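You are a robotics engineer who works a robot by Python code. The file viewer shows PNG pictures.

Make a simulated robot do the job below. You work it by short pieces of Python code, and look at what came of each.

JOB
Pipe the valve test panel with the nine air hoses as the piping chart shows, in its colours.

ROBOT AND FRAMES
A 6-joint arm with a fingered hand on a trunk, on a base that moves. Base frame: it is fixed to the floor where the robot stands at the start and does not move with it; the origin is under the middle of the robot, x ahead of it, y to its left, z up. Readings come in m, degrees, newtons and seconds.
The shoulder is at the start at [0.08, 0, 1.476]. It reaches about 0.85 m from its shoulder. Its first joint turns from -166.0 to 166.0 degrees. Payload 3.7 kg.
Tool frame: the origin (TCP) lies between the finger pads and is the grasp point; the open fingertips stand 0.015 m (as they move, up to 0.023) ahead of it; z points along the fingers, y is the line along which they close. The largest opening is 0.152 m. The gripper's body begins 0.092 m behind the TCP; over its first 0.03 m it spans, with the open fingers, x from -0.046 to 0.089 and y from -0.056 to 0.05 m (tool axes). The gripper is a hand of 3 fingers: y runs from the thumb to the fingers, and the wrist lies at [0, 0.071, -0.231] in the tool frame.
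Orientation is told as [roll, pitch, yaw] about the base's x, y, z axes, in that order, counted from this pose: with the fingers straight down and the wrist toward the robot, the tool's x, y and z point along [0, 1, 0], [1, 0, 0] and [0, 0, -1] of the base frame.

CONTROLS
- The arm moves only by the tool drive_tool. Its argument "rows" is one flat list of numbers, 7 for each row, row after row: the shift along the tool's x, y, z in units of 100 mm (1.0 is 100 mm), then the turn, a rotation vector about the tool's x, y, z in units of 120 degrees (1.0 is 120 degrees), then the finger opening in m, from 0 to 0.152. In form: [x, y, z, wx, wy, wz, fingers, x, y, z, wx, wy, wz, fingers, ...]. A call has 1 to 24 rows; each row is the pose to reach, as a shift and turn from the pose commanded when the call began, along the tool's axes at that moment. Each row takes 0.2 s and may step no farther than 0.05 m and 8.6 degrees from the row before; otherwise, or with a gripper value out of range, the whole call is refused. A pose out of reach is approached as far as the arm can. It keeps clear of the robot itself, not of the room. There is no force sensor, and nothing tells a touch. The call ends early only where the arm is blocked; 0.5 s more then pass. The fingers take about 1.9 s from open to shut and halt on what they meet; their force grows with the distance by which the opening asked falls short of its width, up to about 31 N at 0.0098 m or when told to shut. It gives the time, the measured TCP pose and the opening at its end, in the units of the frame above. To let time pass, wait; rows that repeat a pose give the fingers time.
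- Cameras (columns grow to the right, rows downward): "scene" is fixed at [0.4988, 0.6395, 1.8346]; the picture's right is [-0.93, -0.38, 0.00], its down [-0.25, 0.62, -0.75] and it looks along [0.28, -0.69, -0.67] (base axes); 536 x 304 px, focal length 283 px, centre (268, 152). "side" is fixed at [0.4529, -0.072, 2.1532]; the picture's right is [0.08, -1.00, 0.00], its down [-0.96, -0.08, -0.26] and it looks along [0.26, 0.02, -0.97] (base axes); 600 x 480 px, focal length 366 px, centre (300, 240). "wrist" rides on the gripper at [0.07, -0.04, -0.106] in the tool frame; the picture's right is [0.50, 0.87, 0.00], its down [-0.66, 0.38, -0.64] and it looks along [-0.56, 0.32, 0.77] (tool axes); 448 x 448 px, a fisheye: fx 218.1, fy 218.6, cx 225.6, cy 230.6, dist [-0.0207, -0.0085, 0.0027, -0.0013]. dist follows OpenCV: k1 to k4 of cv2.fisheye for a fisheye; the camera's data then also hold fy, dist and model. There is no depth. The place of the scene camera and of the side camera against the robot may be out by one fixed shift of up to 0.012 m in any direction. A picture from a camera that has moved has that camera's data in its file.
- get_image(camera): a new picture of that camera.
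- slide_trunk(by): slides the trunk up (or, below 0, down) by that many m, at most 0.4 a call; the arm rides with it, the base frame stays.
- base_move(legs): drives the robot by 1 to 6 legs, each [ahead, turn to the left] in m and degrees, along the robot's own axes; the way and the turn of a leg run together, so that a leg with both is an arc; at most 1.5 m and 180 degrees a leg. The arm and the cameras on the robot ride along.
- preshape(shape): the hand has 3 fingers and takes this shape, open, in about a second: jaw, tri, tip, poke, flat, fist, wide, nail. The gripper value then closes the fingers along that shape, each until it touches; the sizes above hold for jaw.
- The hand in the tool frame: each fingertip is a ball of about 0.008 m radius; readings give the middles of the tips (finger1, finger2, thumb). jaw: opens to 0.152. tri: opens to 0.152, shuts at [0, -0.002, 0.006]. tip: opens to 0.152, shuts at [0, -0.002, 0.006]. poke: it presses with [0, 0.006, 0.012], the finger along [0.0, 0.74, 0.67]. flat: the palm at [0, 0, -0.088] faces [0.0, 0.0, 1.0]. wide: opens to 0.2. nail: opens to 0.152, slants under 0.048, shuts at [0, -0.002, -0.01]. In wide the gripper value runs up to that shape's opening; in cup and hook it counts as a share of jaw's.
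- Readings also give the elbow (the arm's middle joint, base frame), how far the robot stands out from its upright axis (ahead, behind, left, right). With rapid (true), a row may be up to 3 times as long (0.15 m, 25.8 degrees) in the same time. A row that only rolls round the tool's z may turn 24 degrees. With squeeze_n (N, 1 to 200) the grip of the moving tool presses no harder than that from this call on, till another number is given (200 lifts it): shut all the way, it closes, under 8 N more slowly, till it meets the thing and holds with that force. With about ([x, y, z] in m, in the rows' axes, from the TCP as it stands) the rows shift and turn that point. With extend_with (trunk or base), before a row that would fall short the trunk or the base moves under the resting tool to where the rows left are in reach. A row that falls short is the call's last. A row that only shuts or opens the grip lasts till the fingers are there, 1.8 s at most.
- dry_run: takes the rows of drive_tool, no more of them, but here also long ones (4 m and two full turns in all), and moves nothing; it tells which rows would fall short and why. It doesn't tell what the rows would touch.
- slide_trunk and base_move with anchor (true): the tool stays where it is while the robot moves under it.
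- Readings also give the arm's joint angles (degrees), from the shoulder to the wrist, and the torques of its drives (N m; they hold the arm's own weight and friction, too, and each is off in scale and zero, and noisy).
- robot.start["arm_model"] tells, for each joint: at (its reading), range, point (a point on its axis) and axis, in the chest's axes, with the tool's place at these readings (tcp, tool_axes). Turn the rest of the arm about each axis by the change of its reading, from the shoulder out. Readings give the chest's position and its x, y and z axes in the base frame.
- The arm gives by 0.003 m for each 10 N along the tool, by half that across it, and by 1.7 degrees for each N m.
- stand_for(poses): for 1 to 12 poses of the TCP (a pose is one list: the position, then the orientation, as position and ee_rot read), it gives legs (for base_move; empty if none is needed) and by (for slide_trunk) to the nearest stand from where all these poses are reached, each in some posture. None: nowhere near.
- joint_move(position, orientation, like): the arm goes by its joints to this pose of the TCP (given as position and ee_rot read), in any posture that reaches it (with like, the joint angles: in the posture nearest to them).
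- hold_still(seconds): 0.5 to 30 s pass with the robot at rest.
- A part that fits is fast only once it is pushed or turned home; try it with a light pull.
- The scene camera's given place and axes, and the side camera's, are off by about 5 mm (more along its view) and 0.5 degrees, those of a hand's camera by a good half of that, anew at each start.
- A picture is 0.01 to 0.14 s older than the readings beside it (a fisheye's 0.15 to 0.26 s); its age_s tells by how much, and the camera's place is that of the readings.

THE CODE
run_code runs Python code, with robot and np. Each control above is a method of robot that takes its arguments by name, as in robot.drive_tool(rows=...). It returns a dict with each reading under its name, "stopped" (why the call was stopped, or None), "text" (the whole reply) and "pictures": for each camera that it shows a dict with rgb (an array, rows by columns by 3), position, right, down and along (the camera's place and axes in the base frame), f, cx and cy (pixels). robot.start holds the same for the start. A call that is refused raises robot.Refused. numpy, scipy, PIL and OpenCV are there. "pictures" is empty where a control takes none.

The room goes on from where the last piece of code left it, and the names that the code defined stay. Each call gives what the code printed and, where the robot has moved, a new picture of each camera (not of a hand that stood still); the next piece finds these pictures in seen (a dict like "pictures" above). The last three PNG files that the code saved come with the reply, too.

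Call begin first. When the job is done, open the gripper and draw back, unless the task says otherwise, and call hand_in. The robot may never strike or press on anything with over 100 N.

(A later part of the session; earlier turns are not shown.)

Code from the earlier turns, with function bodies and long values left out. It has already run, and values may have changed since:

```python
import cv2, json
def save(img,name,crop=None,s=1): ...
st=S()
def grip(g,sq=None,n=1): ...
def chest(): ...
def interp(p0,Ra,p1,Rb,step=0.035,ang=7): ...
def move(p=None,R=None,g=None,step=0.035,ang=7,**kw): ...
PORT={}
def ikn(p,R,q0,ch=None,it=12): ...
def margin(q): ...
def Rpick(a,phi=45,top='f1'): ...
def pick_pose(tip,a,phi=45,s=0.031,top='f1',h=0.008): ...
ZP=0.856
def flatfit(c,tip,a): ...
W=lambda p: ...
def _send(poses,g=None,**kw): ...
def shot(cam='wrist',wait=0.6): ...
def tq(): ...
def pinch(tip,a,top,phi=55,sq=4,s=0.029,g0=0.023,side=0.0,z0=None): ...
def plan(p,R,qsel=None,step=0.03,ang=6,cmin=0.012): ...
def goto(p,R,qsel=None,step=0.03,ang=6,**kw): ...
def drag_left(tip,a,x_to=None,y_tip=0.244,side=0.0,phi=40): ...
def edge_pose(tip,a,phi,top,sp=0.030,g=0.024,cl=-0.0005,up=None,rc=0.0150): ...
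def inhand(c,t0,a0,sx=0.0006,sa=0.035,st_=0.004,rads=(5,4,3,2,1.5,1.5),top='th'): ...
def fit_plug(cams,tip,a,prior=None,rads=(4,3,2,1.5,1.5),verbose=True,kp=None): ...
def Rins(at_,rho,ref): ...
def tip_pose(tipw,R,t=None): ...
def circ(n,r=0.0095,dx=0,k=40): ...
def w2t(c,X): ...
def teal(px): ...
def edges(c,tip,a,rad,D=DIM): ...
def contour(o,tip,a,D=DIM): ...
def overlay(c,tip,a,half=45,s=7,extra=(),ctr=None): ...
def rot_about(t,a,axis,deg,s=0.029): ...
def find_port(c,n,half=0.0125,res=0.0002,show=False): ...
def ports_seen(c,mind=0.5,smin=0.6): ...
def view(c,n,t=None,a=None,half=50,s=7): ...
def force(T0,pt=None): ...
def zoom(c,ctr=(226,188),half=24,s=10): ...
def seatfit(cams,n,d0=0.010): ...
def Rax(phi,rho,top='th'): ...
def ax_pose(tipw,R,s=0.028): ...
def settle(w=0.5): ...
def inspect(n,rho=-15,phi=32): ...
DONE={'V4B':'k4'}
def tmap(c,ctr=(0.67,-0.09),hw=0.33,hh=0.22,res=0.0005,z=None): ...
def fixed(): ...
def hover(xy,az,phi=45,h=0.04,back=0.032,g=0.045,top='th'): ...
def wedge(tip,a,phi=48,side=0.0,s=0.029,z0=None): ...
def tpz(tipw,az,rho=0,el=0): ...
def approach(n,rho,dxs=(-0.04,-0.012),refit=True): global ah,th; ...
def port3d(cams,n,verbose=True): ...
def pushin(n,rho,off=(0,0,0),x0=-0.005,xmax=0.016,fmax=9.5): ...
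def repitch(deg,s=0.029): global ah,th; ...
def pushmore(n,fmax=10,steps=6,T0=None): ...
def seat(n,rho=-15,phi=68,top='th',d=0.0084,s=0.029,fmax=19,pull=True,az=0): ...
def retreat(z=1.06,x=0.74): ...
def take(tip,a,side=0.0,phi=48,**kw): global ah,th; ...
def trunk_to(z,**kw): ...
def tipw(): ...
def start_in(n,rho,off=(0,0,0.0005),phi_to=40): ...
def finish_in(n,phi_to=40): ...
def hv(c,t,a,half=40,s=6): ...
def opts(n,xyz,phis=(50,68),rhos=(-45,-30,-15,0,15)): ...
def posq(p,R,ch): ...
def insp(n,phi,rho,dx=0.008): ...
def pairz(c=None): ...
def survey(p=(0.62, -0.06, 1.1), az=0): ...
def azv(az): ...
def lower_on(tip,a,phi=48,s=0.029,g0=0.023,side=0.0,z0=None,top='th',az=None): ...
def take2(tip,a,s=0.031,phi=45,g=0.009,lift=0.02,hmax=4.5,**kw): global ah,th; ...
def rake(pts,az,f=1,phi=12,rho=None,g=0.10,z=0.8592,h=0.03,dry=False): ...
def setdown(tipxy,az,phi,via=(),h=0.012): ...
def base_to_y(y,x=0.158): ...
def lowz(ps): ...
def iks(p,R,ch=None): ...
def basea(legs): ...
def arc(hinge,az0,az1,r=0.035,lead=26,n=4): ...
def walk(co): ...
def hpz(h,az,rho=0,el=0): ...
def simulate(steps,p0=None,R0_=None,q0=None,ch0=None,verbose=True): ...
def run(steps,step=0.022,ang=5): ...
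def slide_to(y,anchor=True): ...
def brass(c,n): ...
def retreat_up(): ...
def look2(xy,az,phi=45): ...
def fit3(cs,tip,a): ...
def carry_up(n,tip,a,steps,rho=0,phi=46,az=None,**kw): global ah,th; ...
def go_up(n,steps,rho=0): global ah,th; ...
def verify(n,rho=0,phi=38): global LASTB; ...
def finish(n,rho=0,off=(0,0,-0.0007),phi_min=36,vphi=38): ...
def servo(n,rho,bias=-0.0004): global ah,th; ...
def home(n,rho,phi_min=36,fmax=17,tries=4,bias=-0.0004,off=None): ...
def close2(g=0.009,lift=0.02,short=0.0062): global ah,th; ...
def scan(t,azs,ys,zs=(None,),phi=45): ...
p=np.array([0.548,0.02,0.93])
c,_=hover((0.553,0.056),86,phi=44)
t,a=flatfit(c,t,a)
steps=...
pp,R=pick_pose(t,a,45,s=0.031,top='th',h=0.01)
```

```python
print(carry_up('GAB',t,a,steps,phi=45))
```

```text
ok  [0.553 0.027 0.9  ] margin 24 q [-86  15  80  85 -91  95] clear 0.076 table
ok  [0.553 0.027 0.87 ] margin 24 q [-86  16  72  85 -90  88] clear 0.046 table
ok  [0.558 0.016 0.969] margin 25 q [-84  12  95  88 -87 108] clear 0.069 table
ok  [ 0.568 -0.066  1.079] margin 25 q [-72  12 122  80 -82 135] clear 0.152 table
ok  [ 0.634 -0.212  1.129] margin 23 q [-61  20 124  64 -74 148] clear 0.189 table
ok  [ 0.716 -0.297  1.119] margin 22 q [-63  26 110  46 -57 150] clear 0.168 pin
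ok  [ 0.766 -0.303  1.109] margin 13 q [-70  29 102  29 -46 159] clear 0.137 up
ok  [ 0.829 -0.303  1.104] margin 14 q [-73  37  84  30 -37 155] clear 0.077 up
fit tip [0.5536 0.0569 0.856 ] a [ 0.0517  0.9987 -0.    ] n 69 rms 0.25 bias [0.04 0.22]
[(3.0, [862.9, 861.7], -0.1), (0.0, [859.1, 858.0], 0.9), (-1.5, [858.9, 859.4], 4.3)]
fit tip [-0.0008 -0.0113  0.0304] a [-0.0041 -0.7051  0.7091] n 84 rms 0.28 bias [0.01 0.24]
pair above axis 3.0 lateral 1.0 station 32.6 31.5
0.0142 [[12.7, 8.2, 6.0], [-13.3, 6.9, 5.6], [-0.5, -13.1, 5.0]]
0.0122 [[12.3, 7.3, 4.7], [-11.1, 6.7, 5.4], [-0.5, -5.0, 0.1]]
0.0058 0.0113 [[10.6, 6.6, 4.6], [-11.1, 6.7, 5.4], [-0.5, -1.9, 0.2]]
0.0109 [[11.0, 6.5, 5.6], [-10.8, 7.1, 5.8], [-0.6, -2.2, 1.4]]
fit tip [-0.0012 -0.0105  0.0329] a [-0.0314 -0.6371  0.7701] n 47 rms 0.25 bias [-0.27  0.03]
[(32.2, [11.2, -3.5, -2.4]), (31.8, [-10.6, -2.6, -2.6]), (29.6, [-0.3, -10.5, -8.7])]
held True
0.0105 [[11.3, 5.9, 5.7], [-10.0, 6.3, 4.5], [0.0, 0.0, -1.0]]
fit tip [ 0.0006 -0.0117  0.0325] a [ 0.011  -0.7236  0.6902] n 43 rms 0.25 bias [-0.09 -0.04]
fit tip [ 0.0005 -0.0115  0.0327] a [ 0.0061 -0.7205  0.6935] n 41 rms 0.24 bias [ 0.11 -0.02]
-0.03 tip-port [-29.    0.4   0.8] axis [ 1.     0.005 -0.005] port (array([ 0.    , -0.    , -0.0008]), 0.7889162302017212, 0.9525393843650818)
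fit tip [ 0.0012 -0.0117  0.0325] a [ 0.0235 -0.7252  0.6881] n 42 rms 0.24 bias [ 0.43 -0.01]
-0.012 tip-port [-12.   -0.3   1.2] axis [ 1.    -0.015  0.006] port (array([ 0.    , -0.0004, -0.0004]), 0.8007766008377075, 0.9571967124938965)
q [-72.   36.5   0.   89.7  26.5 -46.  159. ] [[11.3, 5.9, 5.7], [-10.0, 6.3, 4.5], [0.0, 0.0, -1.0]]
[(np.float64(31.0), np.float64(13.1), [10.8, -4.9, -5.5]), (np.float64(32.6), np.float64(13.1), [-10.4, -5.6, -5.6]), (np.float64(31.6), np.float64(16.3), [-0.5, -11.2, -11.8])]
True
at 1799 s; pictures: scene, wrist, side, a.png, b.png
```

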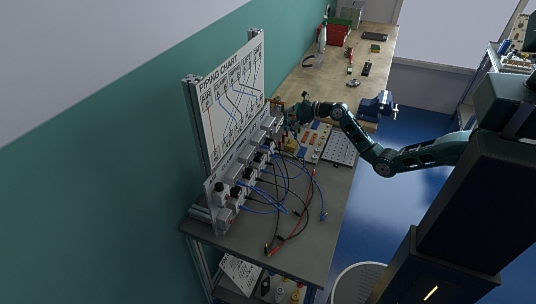

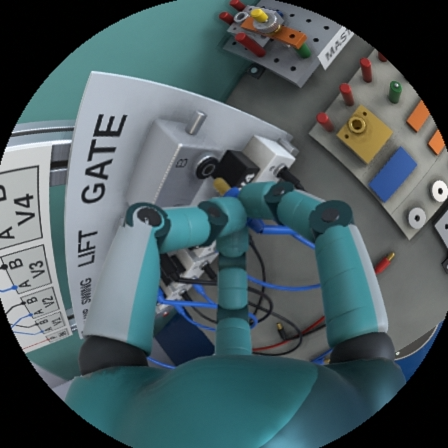

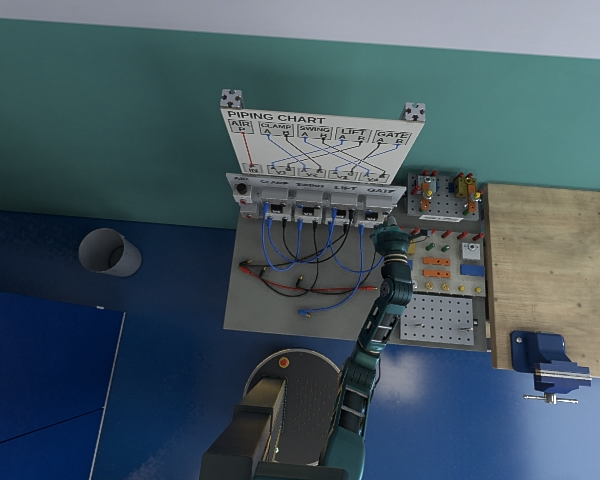

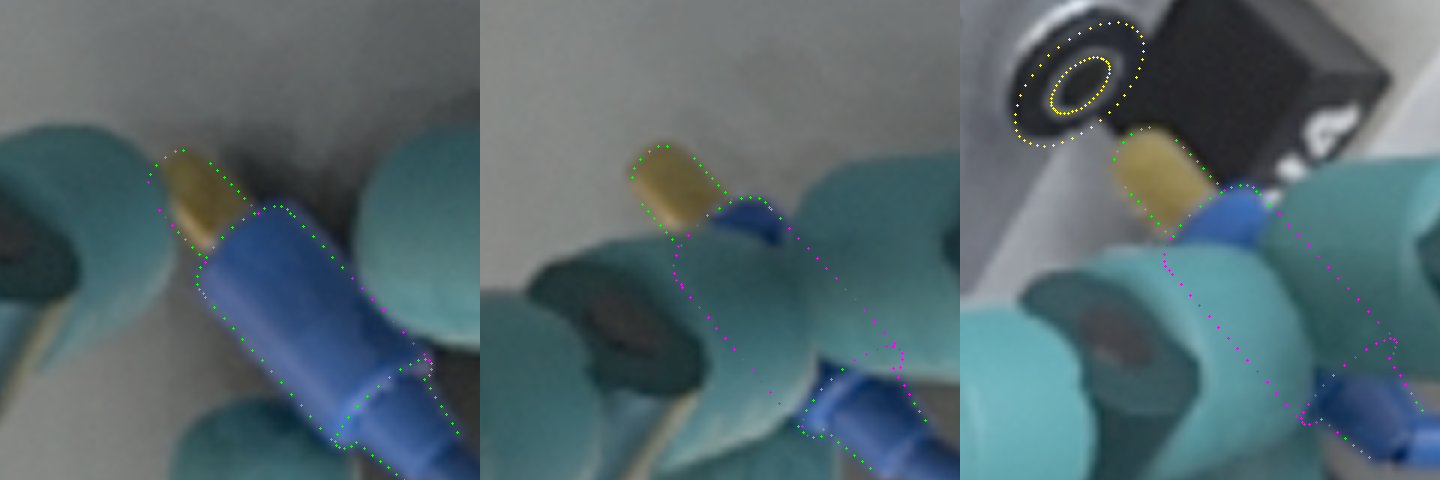

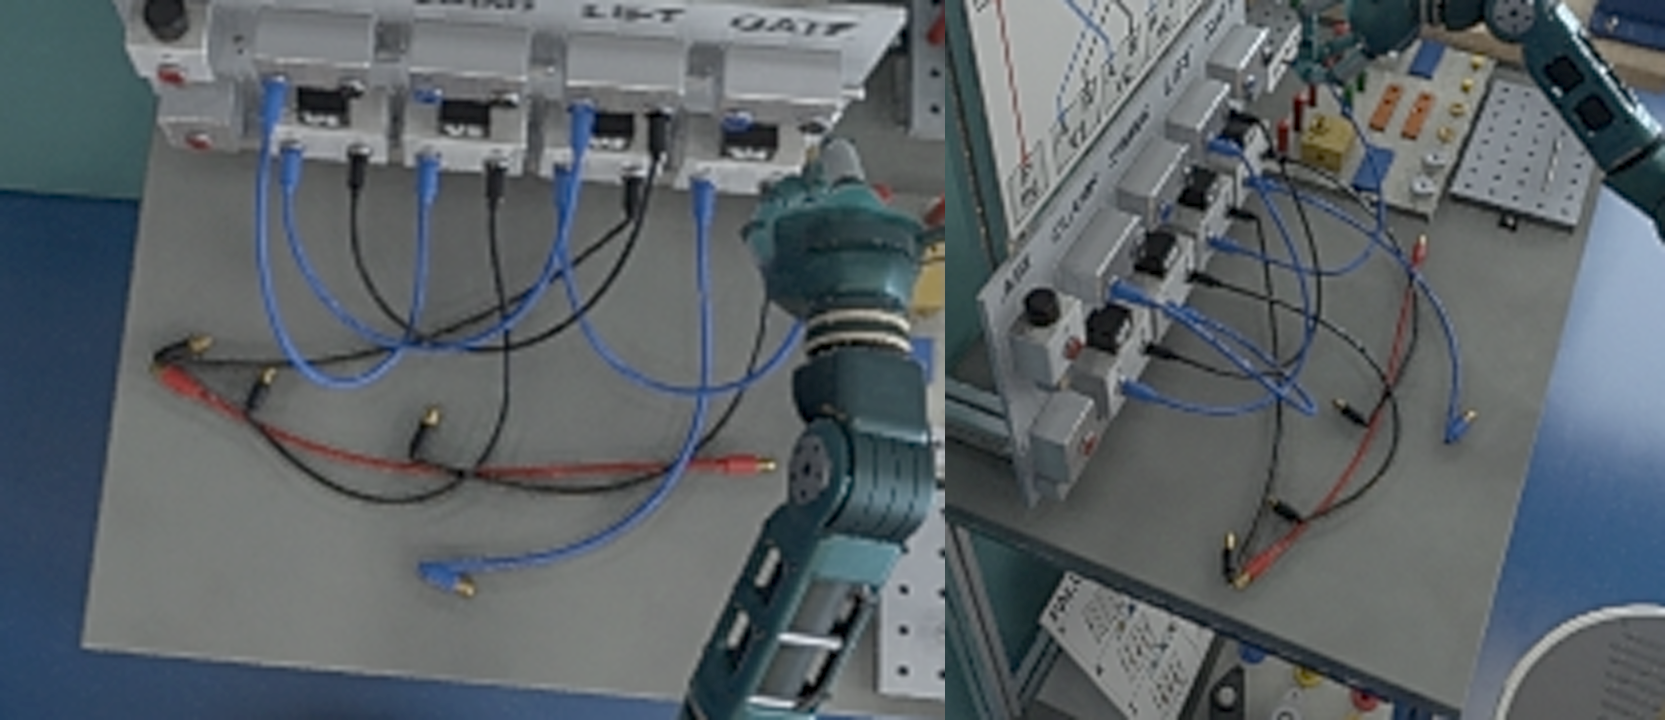

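```python
print(finish('GAB'))
```

```text
fit tip [ 0.0012 -0.0117  0.0326] a [ 0.0235 -0.7246  0.6888] n 43 rms 0.23 bias [ 0.39 -0.03]
servo e [-0.5 -0.2] e0 [0.1 0.6] ncc 0.76 cor [-0.3 -0.4] u [ 0.5  -0.87]
[(0, 0.3, [-0.9, 0.1, -0.0]), (2, 2.3, [-0.1, -0.0, -0.8]), (4, 4.3, [-1.8, -0.3, -1.1]), (6, 6.3, [-3.8, 0.0, -0.9]), (8, 7.1, [-5.4, 0.1, -0.7]), (10, 9.5, [-3.8, -0.4, -0.7]), (12, 9.8, [-6.9, 0.1, -0.5]), (14, 10.7, [-9.2, 0.6, -0.1]), (16, 12.5, [-10.3, 0.5, -0.7]), (18, 12.2, [-13.1, 0.5, -0.7]), (20, 16.9, [-9.4, -0.5, -1.0]), (22, 17.6, [-10.0, -0.3, -0.8])] [[11.3, 5.9, 5.7], [-10.0, 6.3, 4.5], [0.0, 0.0, -1.0]]
GAB brass mm2 0.0
True
at 1819 s; pictures: scene, wrist, side, a.png, b.png
```

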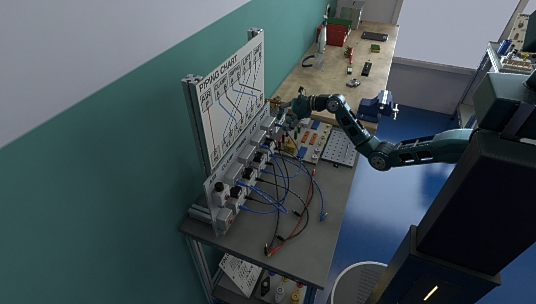

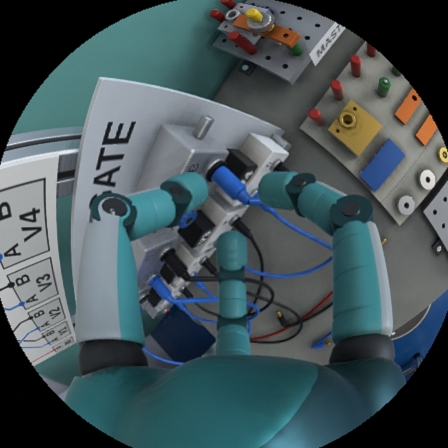

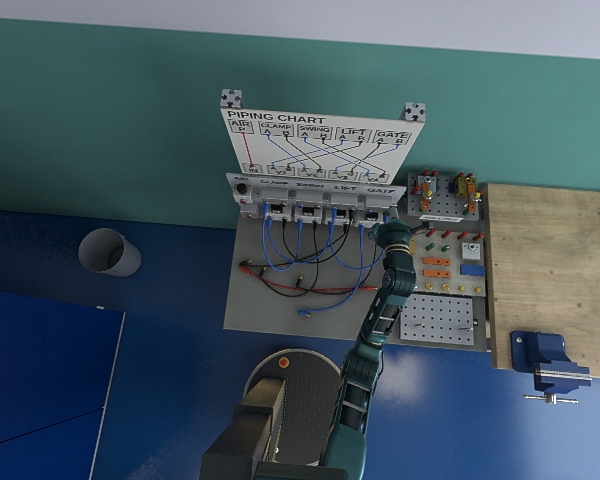

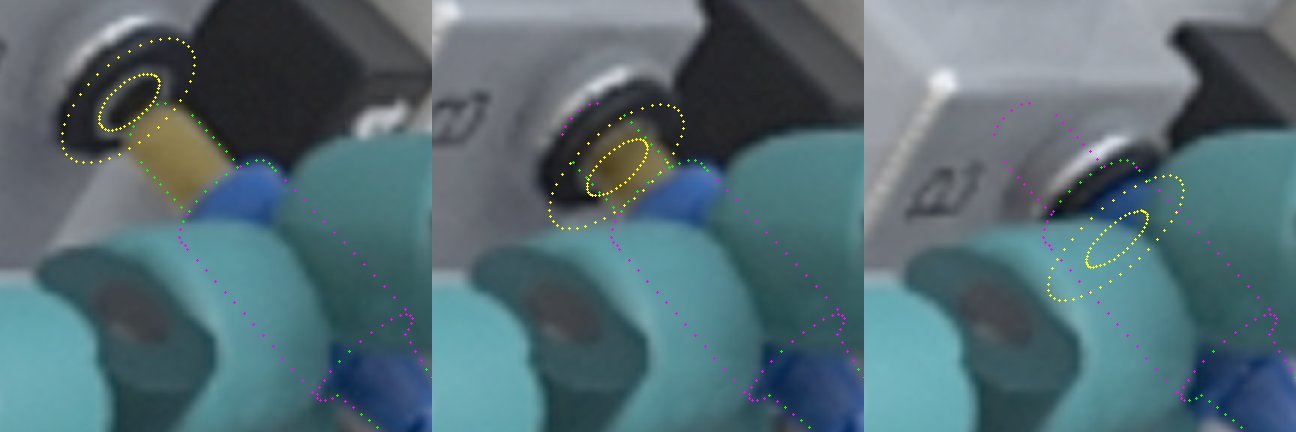

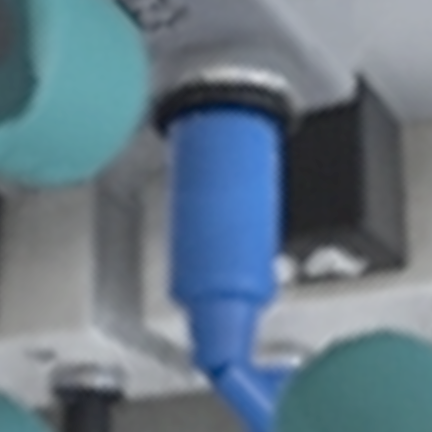

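```python
DONE['GAB']='b2'
retreat_up()
S=[(np.array([0.60,-0.20,1.12]),Rpick(azv(30),40,'th')),(np.array([0.53,-0.08,1.0]),Rpick(azv(50),25,'th'))]
if simulate(S):
    run(S);c=shot();t,a=flatfit(c,np.array([0.54,-0.102,ZP]),azv(-110));hg=t-0.046*a;print(t,hg,np.degrees(np.arctan2(a[1],a[0])))
    save(tmap(c,(0.60,-0.05),0.2,0.14,0.0004),'a.png')
```

```text
ok  [ 0.6  -0.2   1.12] margin 5 q [-63  20 132  57 -84 156] clear 0.19 pin
ok  [ 0.53 -0.08  1.  ] margin 14 q [-81   6 131  51 -90 144] clear 0.199 table
fit tip [ 0.5377 -0.1008  0.856 ] a [-0.35   -0.9367 -0.    ] n 105 rms 0.31 bias [-0.08  0.13]
[ 0.5377 -0.1008  0.856 ] [ 0.5538 -0.0577  0.856 ] -110.49019037518183
at 1825 s; pictures: scene, wrist, side, a.png
```

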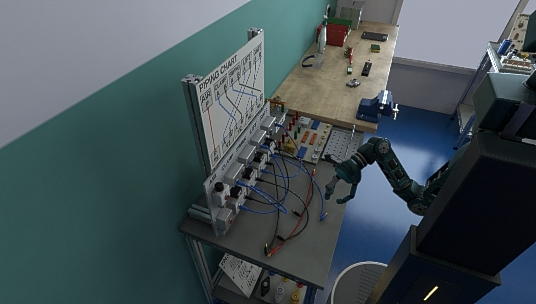

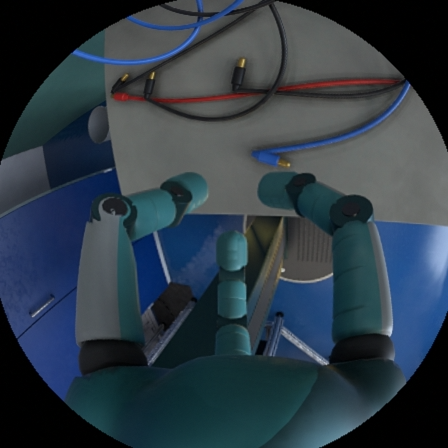

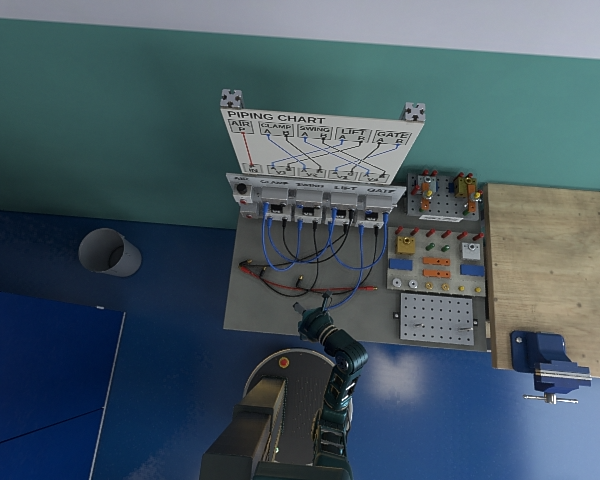

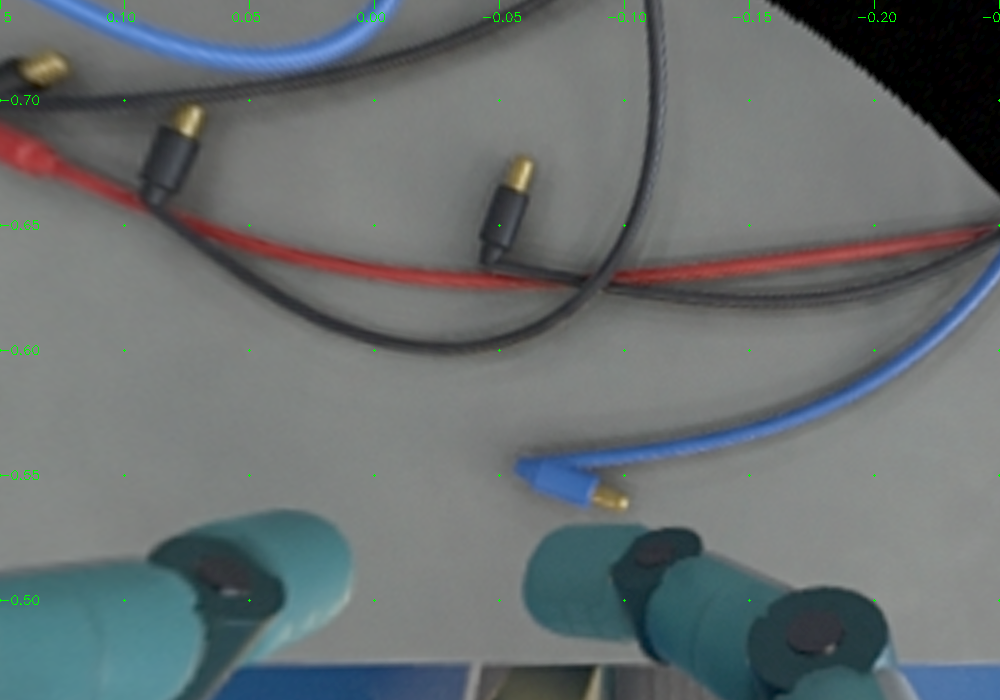

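```python
A=[(0.547,-0.122),(0.5475,-0.103)]+[tuple(hg[:2]+0.036*azv(x)[:2]) for x in np.linspace(-112,-255,8)]
rake(A,45,f=0,dry=True)
c0,c1=rake(A,45,f=0)
move(st.cp+[0,0,0.02],quiet=True);grip(0.045,n=3);c=shot()
save(np.hstack([tmap(c0,(0.56,-0.06),0.1,0.1,0.0004),tmap(c,(0.56,-0.06),0.1,0.1,0.0004)]),'a.png')
```

```text
tips z [[0.547, -0.122, 0.859], [0.479, -0.054, 0.883], [0.577, -0.031, 0.888]] [([-85, 8, 0, 106, 45, -83, 144], 0.087, 'table')] [([-102, 9, 0, 105, 35, -73, 156], 0.087, 'table')]
tips z [[0.547, -0.122, 0.859], [0.479, -0.054, 0.883], [0.577, -0.031, 0.888]] [([-85, 8, 0, 106, 45, -83, 144], 0.087, 'table')] [([-102, 9, 0, 105, 35, -73, 156], 0.087, 'table')]
at 1842 s; pictures: scene, wrist, side, a.png
```

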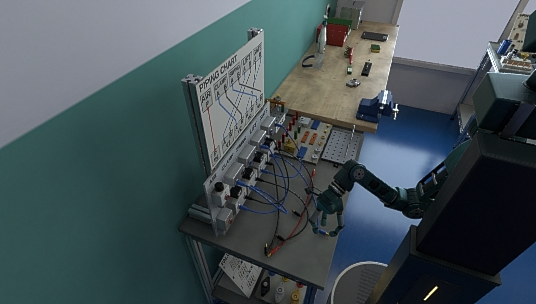

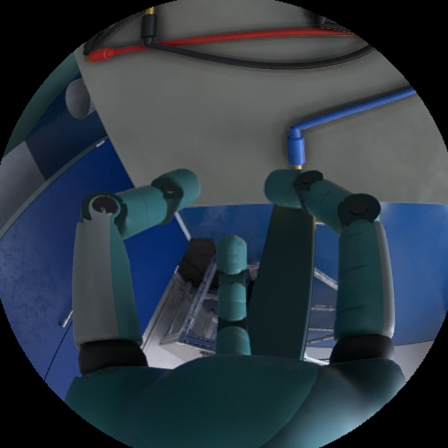

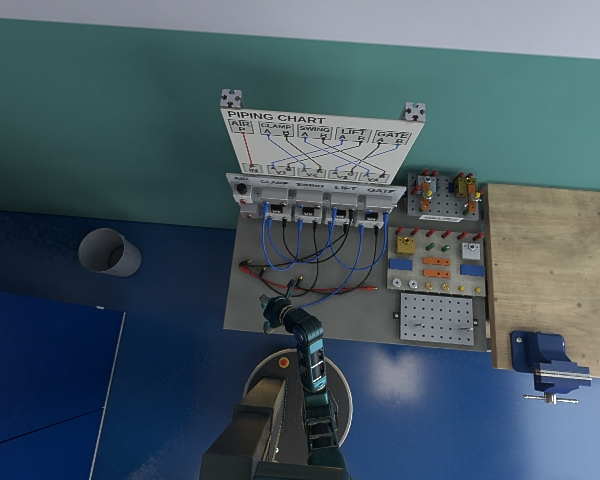

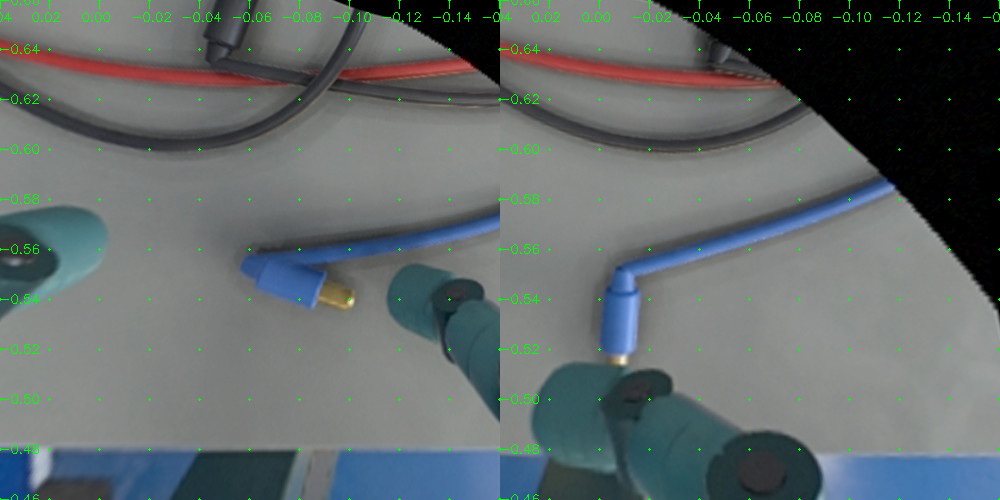

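```python
t,a=flatfit(c,np.array([0.506,-0.008,ZP]),azv(178));hg=t-0.046*a;print(t,hg,np.degrees(np.arctan2(a[1],a[0])))
A=arc(hg[:2],178,78,r=0.036,n=6)
c0,c1=rake(A,45,f=0)
move(st.cp+[0,0,0.02],quiet=True);grip(0.045,n=3);c=shot()
save(np.hstack([tmap(c0,(0.56,-0.02),0.1,0.1,0.0004),tmap(c,(0.56,-0.02),0.1,0.1,0.0004)]),'a.png')
```

```text
fit tip [ 0.5072 -0.0059  0.856 ] a [-0.9961  0.0884  0.    ] n 83 rms 0.26 bias [-0.03  0.3 ]
[ 0.5072 -0.0059  0.856 ] [ 0.553 -0.01   0.856] 174.92724536008387
tips z [[0.524, -0.031, 0.859], [0.455, 0.038, 0.884], [0.553, 0.059, 0.889]] [([-101, 5, 0, 110, 36, -75, 156], 0.088, 'table')] [([-110, 10, 0, 103, 30, -69, 162], 0.088, 'table')]
at 1855 s; pictures: scene, wrist, side, a.png
```

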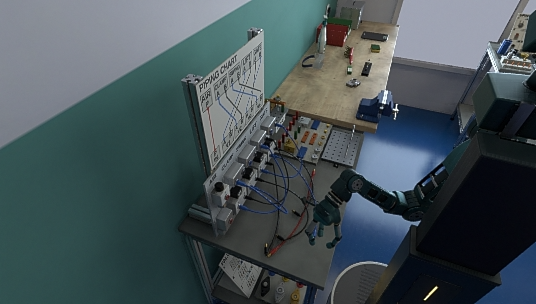

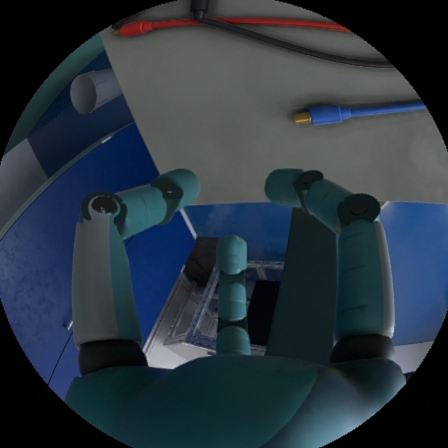

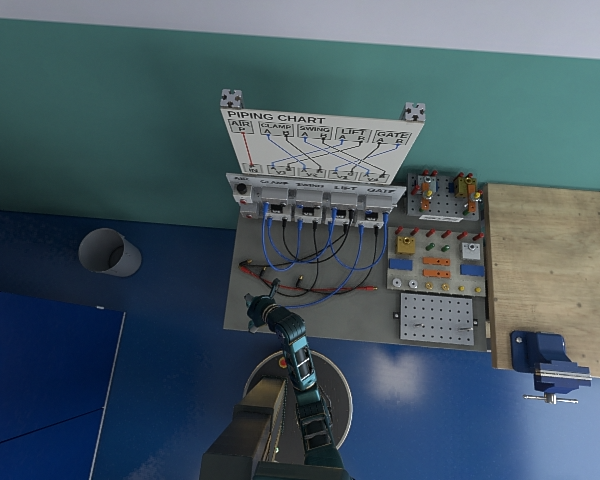

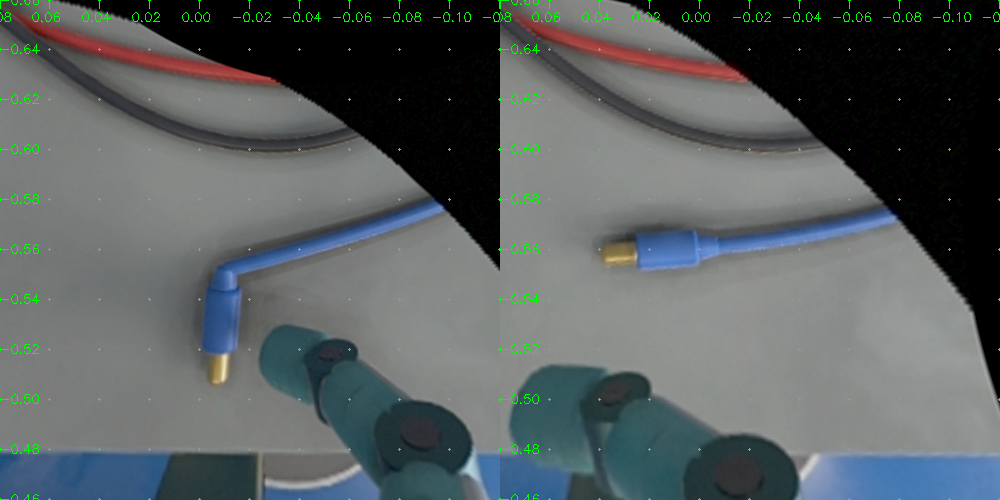

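```python
c,_=hover((0.558,0.039),92,phi=44)
t,a=flatfit(c,np.array([0.558,0.039,ZP]),azv(95));print(t,np.degrees(np.arctan2(a[1],a[0])))
save(np.hstack([tmap(c,(0.56,0.0),0.1,0.1,0.0004),cv2.resize(overlay(c,t,a,half=50,s=5),(500,500))]),'a.png')
steps=[hpz([0.565,-0.04,0.95],85),hpz([0.58,-0.07,1.05],50),('y',0.18),hpz([0.63,-0.06,1.11],25),hpz([0.70,-0.045,1.10],10),hpz([0.75,-0.041,1.09],0)]
pp,R=pick_pose(t,a,45,s=0.031,top='th',h=0.01)
simulate([(pp+[0,0,0.03],R),(pp,R)]+steps+[hpz(PORT['SWA']+[-0.033,0,0],0,0)])
```

```text
q [-84.1  20.5   0.   71.3  84.3 -98.   91. ]
fit tip [0.5582 0.039  0.856 ] a [-0.0867  0.9962 -0.    ] n 85 rms 0.25 bias [0.04 0.26]
[0.5582 0.039  0.856 ] 94.97113438953586
ok  [0.561 0.01  0.9  ] margin 14 q [ -84   23   68   85 -101   90] clear 0.076 table
ok  [0.561 0.01  0.87 ] margin 15 q [ -84   24   59   84 -100   82] clear 0.046 table
ok  [ 0.566 -0.024  0.969] margin 15 q [-78  18  87  91 -97 105] clear 0.065 table
ok  [ 0.59  -0.058  1.069] margin 21 q [-77   9 124  70 -71 137] clear 0.142 table
ok  ('y', 0.18) margin 17 q [-42  29  92  93 -98 121] clear 0.187 table
ok  [ 0.644 -0.053  1.129] margin 23 q [-50  26 113  70 -75 142] clear 0.203 table
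ok  [ 0.716 -0.042  1.119] margin 22 q [-63  26 110  46 -58 150] clear 0.185 cSWA
ok  [ 0.766 -0.041  1.109] margin 13 q [-70  29 102  28 -46 159] clear 0.137 up
ok  [ 0.831 -0.041  1.104] margin 14 q [-73  38  84  30 -37 155] clear 0.076 up
at 1860 s; pictures: scene, wrist, side, a.png
```

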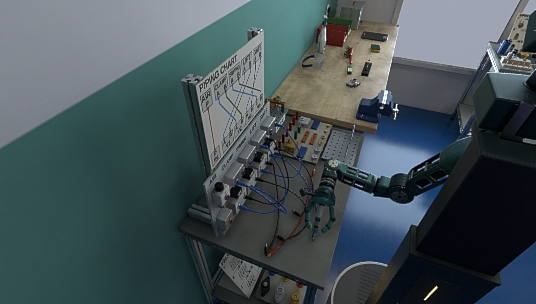

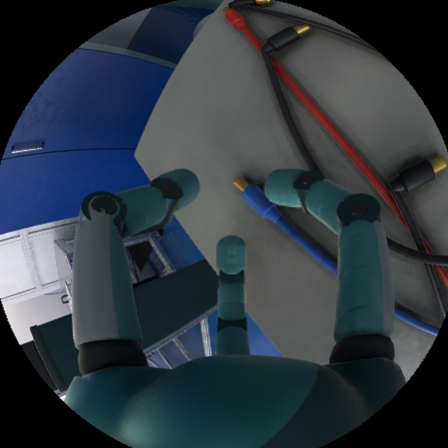

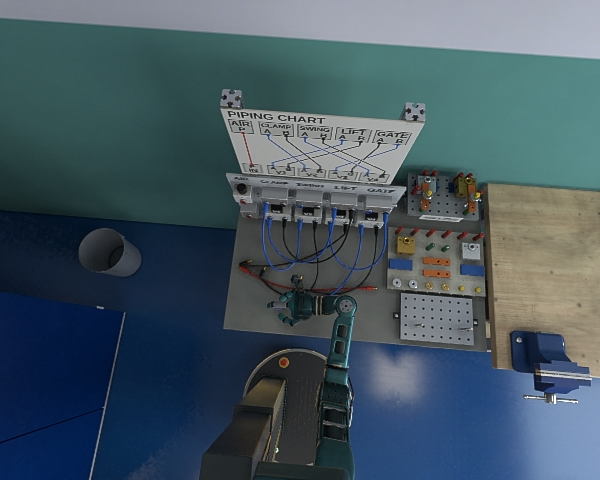

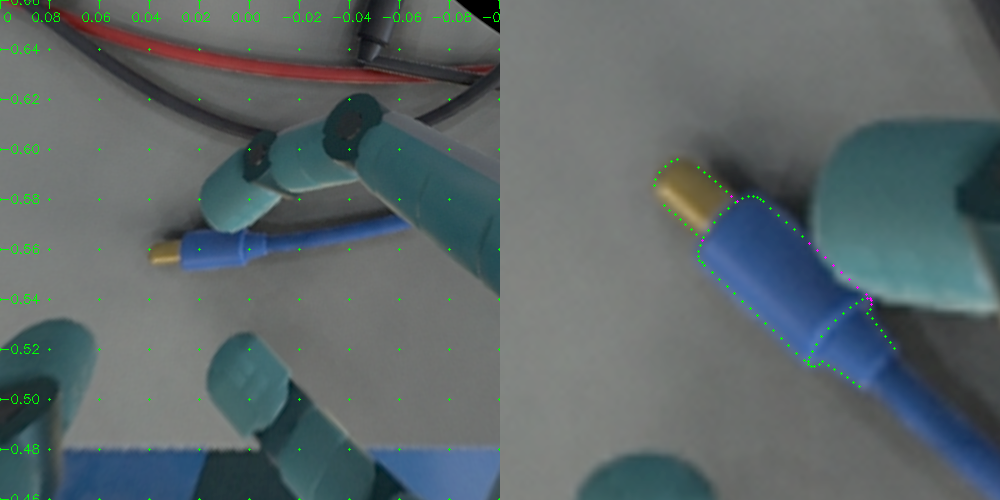

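```python
print(carry_up('SWA',t,a,steps,phi=45))
```

```text
ok  [0.561 0.01  0.9  ] margin 14 q [ -84   23   68   85 -101   90] clear 0.076 table
ok  [0.561 0.01  0.87 ] margin 15 q [ -84   24   59   84 -100   82] clear 0.046 table
ok  [ 0.566 -0.024  0.969] margin 15 q [-78  18  87  91 -97 105] clear 0.065 table
ok  [ 0.59  -0.058  1.069] margin 21 q [-77   9 124  70 -71 137] clear 0.142 table
ok  ('y', 0.18) margin 17 q [-42  29  92  93 -98 121] clear 0.187 table
ok  [ 0.644 -0.053  1.129] margin 23 q [-50  26 113  70 -75 142] clear 0.203 table
ok  [ 0.716 -0.042  1.119] margin 22 q [-63  26 110  46 -58 150] clear 0.185 cSWA
ok  [ 0.766 -0.041  1.109] margin 13 q [-70  29 102  28 -46 159] clear 0.137 up
ok  [ 0.831 -0.041  1.104] margin 14 q [-73  38  84  30 -37 155] clear 0.076 up
fit tip [0.5584 0.0388 0.856 ] a [-0.0881  0.9961 -0.    ] n 71 rms 0.23 bias [-0.08  0.17]
[(3.0, [862.3, 862.8], -0.2), (0.0, [859.0, 858.6], 2.8), (-1.5, [859.5, 859.4], 5.8)]
fit tip [-0.0008 -0.0112  0.032 ] a [-0.0022 -0.7039  0.7103] n 81 rms 0.27 bias [0.04 0.35]
pair above axis 3.4 lateral -0.2 station 33.8 32.7
0.0162 [[12.0, 6.4, 4.0], [-12.1, 7.8, 4.1], [-0.2, -6.1, 1.4]]
0.0159 [[10.9, 7.3, 3.5], [-10.8, 6.9, 3.9], [0.0, -1.1, -2.0]]
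0.0153 [[10.9, 7.3, 3.5], [-10.8, 6.9, 3.9], [0.0, -2.8, -0.1]]
fit tip [-0.0017 -0.011   0.0323] a [-0.0395 -0.644   0.764 ] n 48 rms 0.23 bias [-0.25  0.04]
[(34.3, [11.2, -3.7, -2.6]), (32.9, [-10.4, -3.2, -3.3]), (30.1, [0.5, -11.1, -9.4])]
held True
base [0.1537, 0.1796, -90.5] drift mm [-0.8 -3.1 -1.4] deg [-0.1  0.3  0.1] dt 5.7 q [-42.1  29.4   0.   91.1  92.8 -97.9 120.6]
0.015 [[10.0, 6.1, 3.4], [-11.3, 6.6, 3.8], [-0.2, 0.6, -3.7]]
fit tip [ 0.0002 -0.0144  0.0285] a [ 0.016  -0.7631  0.6461] n 40 rms 0.25 bias [0.2  0.07]
fit tip [-0.0012 -0.0145  0.0288] a [-0.0295 -0.792   0.6098] n 39 rms 0.23 bias [-0.09  0.08]
-0.03 tip-port [-29.2   1.9  -0.1] axis [0.998 0.043 0.047] port (array([ 0.    ,  0.0008, -0.001 ]), 0.8555026054382324, 0.9383455514907837)
fit tip [-0.0015 -0.0145  0.029 ] a [-0.0363 -0.7879  0.6148] n 38 rms 0.2 bias [0.1  0.04]
-0.012 tip-port [-12.    0.2  -0.1] axis [ 1.     0.008 -0.006] port (array([ 0.    , -0.0016, -0.001 ]), 0.7889097332954407, 1.0)
q [-74.3  39.9   0.   87.7  17.3 -51.5 163.8] [[10.0, 6.1, 3.4], [-11.3, 6.6, 3.8], [-0.2, 0.6, -3.7]]
[(np.float64(32.4), np.float64(12.8), [10.3, -4.9, -5.7]), (np.float64(31.8), np.float64(13.0), [-11.0, -4.0, -5.7]), (np.float64(32.0), np.float64(16.5), [0.1, -10.2, -13.0])]
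True
at 1891 s; pictures: scene, wrist, side, a.png, b.png
```

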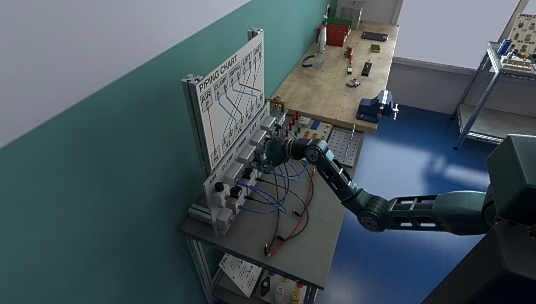

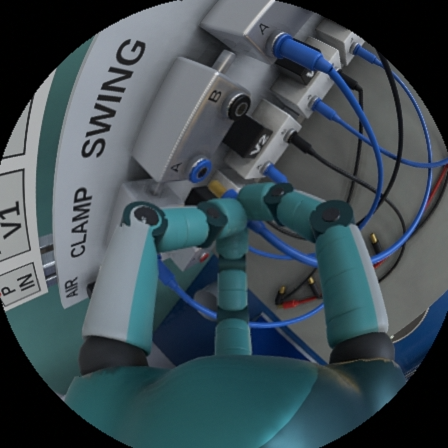

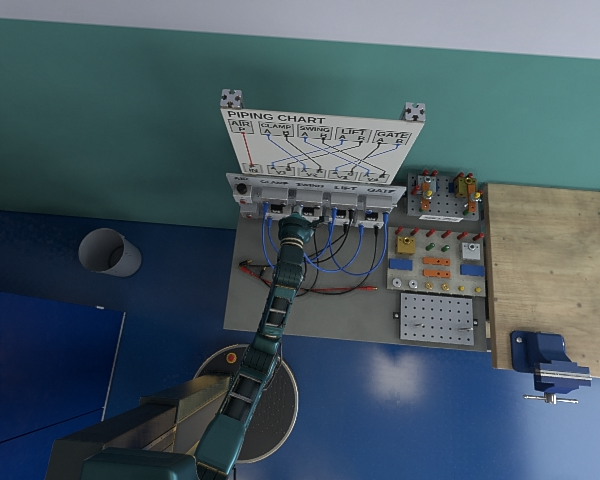

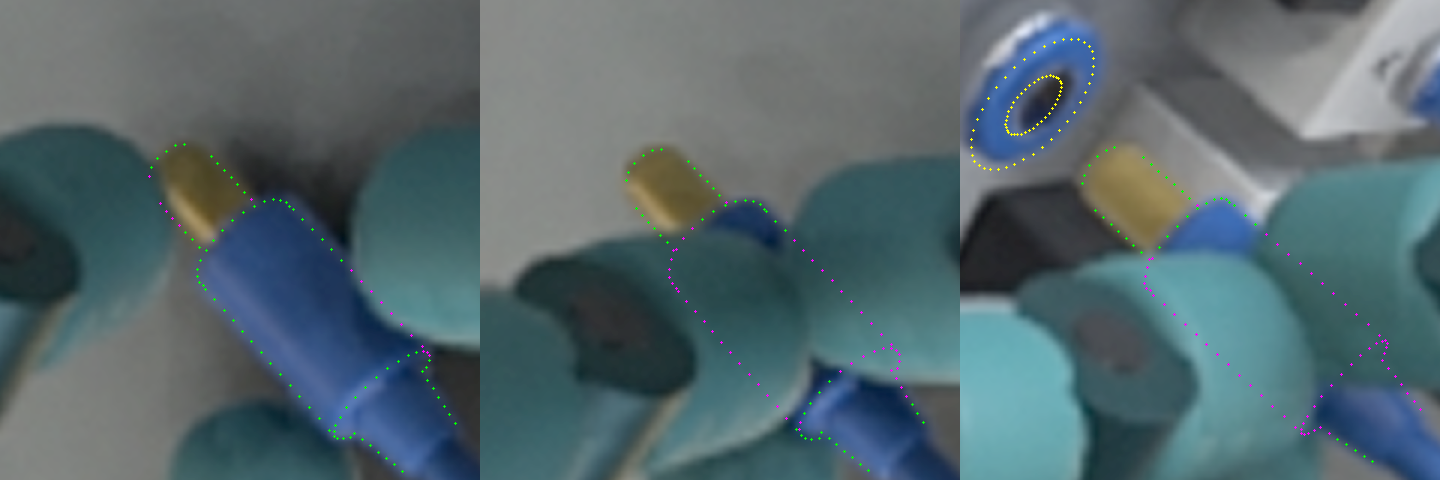

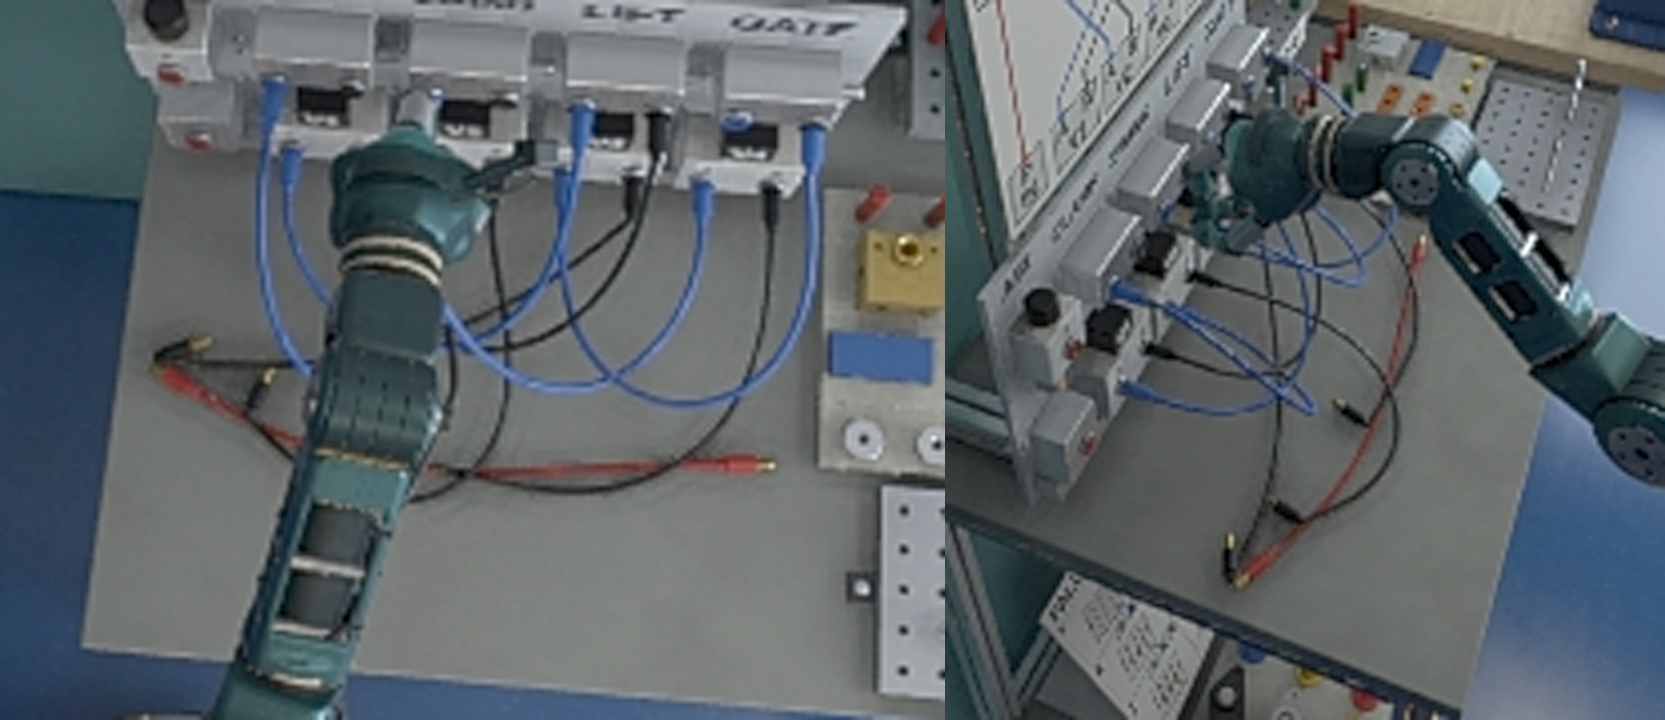

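```python
print(finish('SWA'))
```

```text
fit tip [-0.0013 -0.0144  0.0292] a [-0.0285 -0.7886  0.6142] n 38 rms 0.19 bias [-0.13 -0.02]
servo e [-0.9 -1. ] e0 [-0.3 -0.6] ncc 0.87 cor [-0.7 -1.4] u [ 0.42 -0.91]
[(0, 1.3, [0.6, -0.1, 0.1]), (2, 2.6, [0.3, 0.1, -0.8]), (4, 2.8, [-1.6, 0.8, -0.8]), (6, 4.3, [-3.0, 0.8, -0.9]), (8, 6.1, [-2.3, 0.2, -1.1]), (10, 9.2, [-4.5, 0.3, -1.4]), (12, 8.0, [-6.8, 0.5, -1.4]), (14, 9.3, [-9.3, 0.5, -1.7]), (16, 10.1, [-11.2, 0.1, -1.7]), (18, 12.4, [-10.9, 0.1, -1.8]), (20, 15.0, [-11.1, 0.2, -1.7]), (22, 14.8, [-13.0, 0.4, -1.7]), (24, 19.0, [-11.0, 0.3, -2.0])] [[10.1, 6.7, 3.1], [-11.3, 6.6, 3.8], [-0.2, 0.6, -3.7]]
SWA brass mm2 0.0
True
at 1916 s; pictures: scene, wrist, side, a.png, b.png
```

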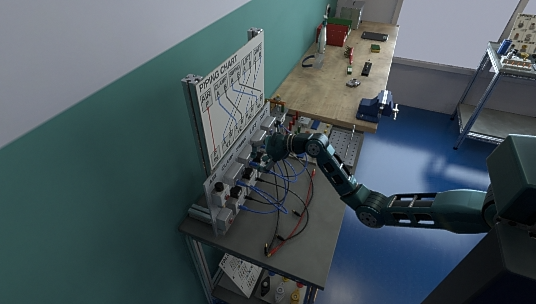

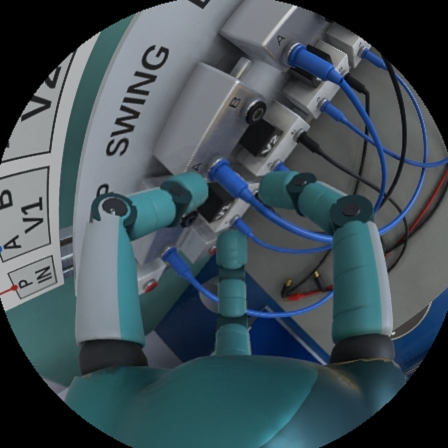

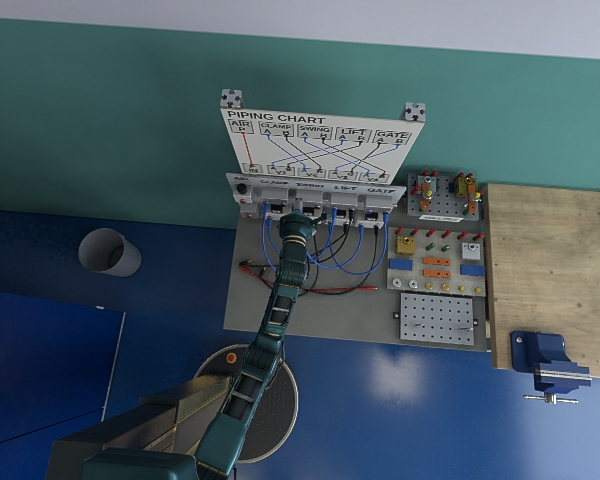

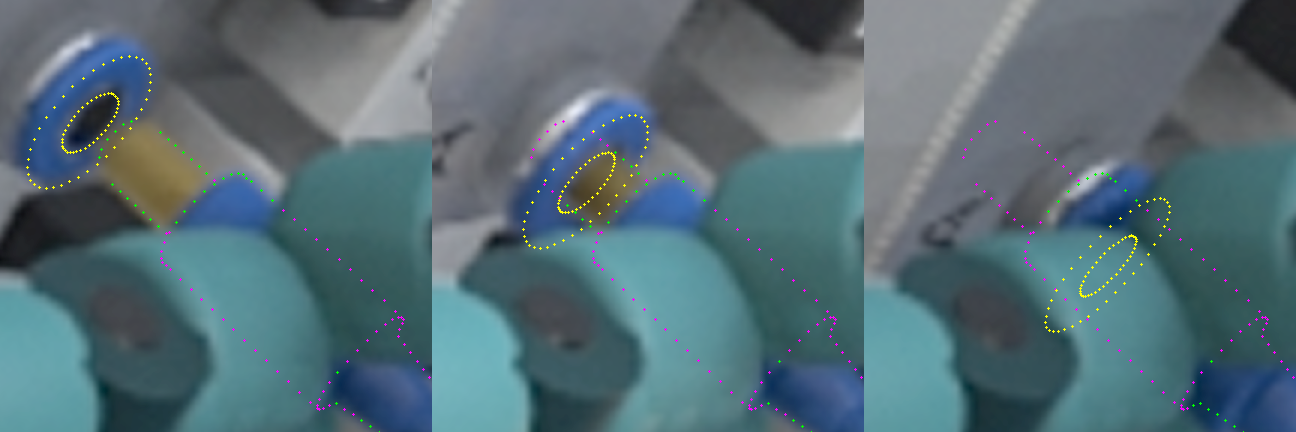

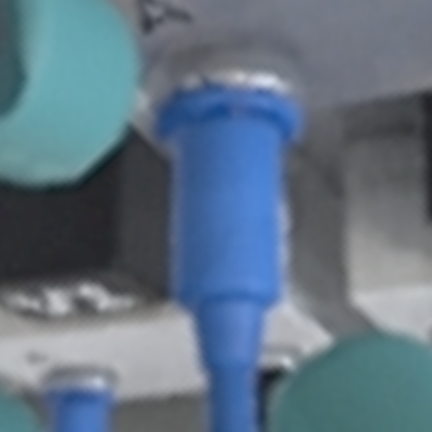

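```python
DONE['SWA']='b3'
retreat_up()
S=[(np.array([0.60,-0.02,1.12]),Rpick(azv(25),35,'th')),(np.array([0.55,0.0,1.04]),Rpick(azv(45),15,'th'))]
if simulate(S):
    run(S)
    A=[(0.6165,-0.018),(0.60,-0.018),(0.57,-0.012),(0.535,0.0)]
    c0,c1=rake(A,45,f=0)
    move(st.cp+[0,0.02,0.03],quiet=True);grip(0.045,n=3);c=shot()
    save(np.hstack([tmap(c0,(0.60,0.03),0.12,0.12,0.0004),tmap(c,(0.60,0.03),0.12,0.12,0.0004)]),'a.png')
```

```text
ok  [ 0.6  -0.02  1.12] margin 5 q [-54  26 125  58 -90 155] clear 0.194 table
ok  [0.55 0.   1.04] margin 4 q [ -58   25  119   59 -111  142] clear 0.199 table
tips z [[0.616, -0.018, 0.859], [0.548, 0.05, 0.884], [0.645, 0.074, 0.889]] [([-65, 26, 0, 79, 52, -91, 125], 0.087, 'table')] [([-63, 12, 0, 100, 54, -98, 130], 0.087, 'table')]
at 1936 s; pictures: scene, wrist, side, a.png
```

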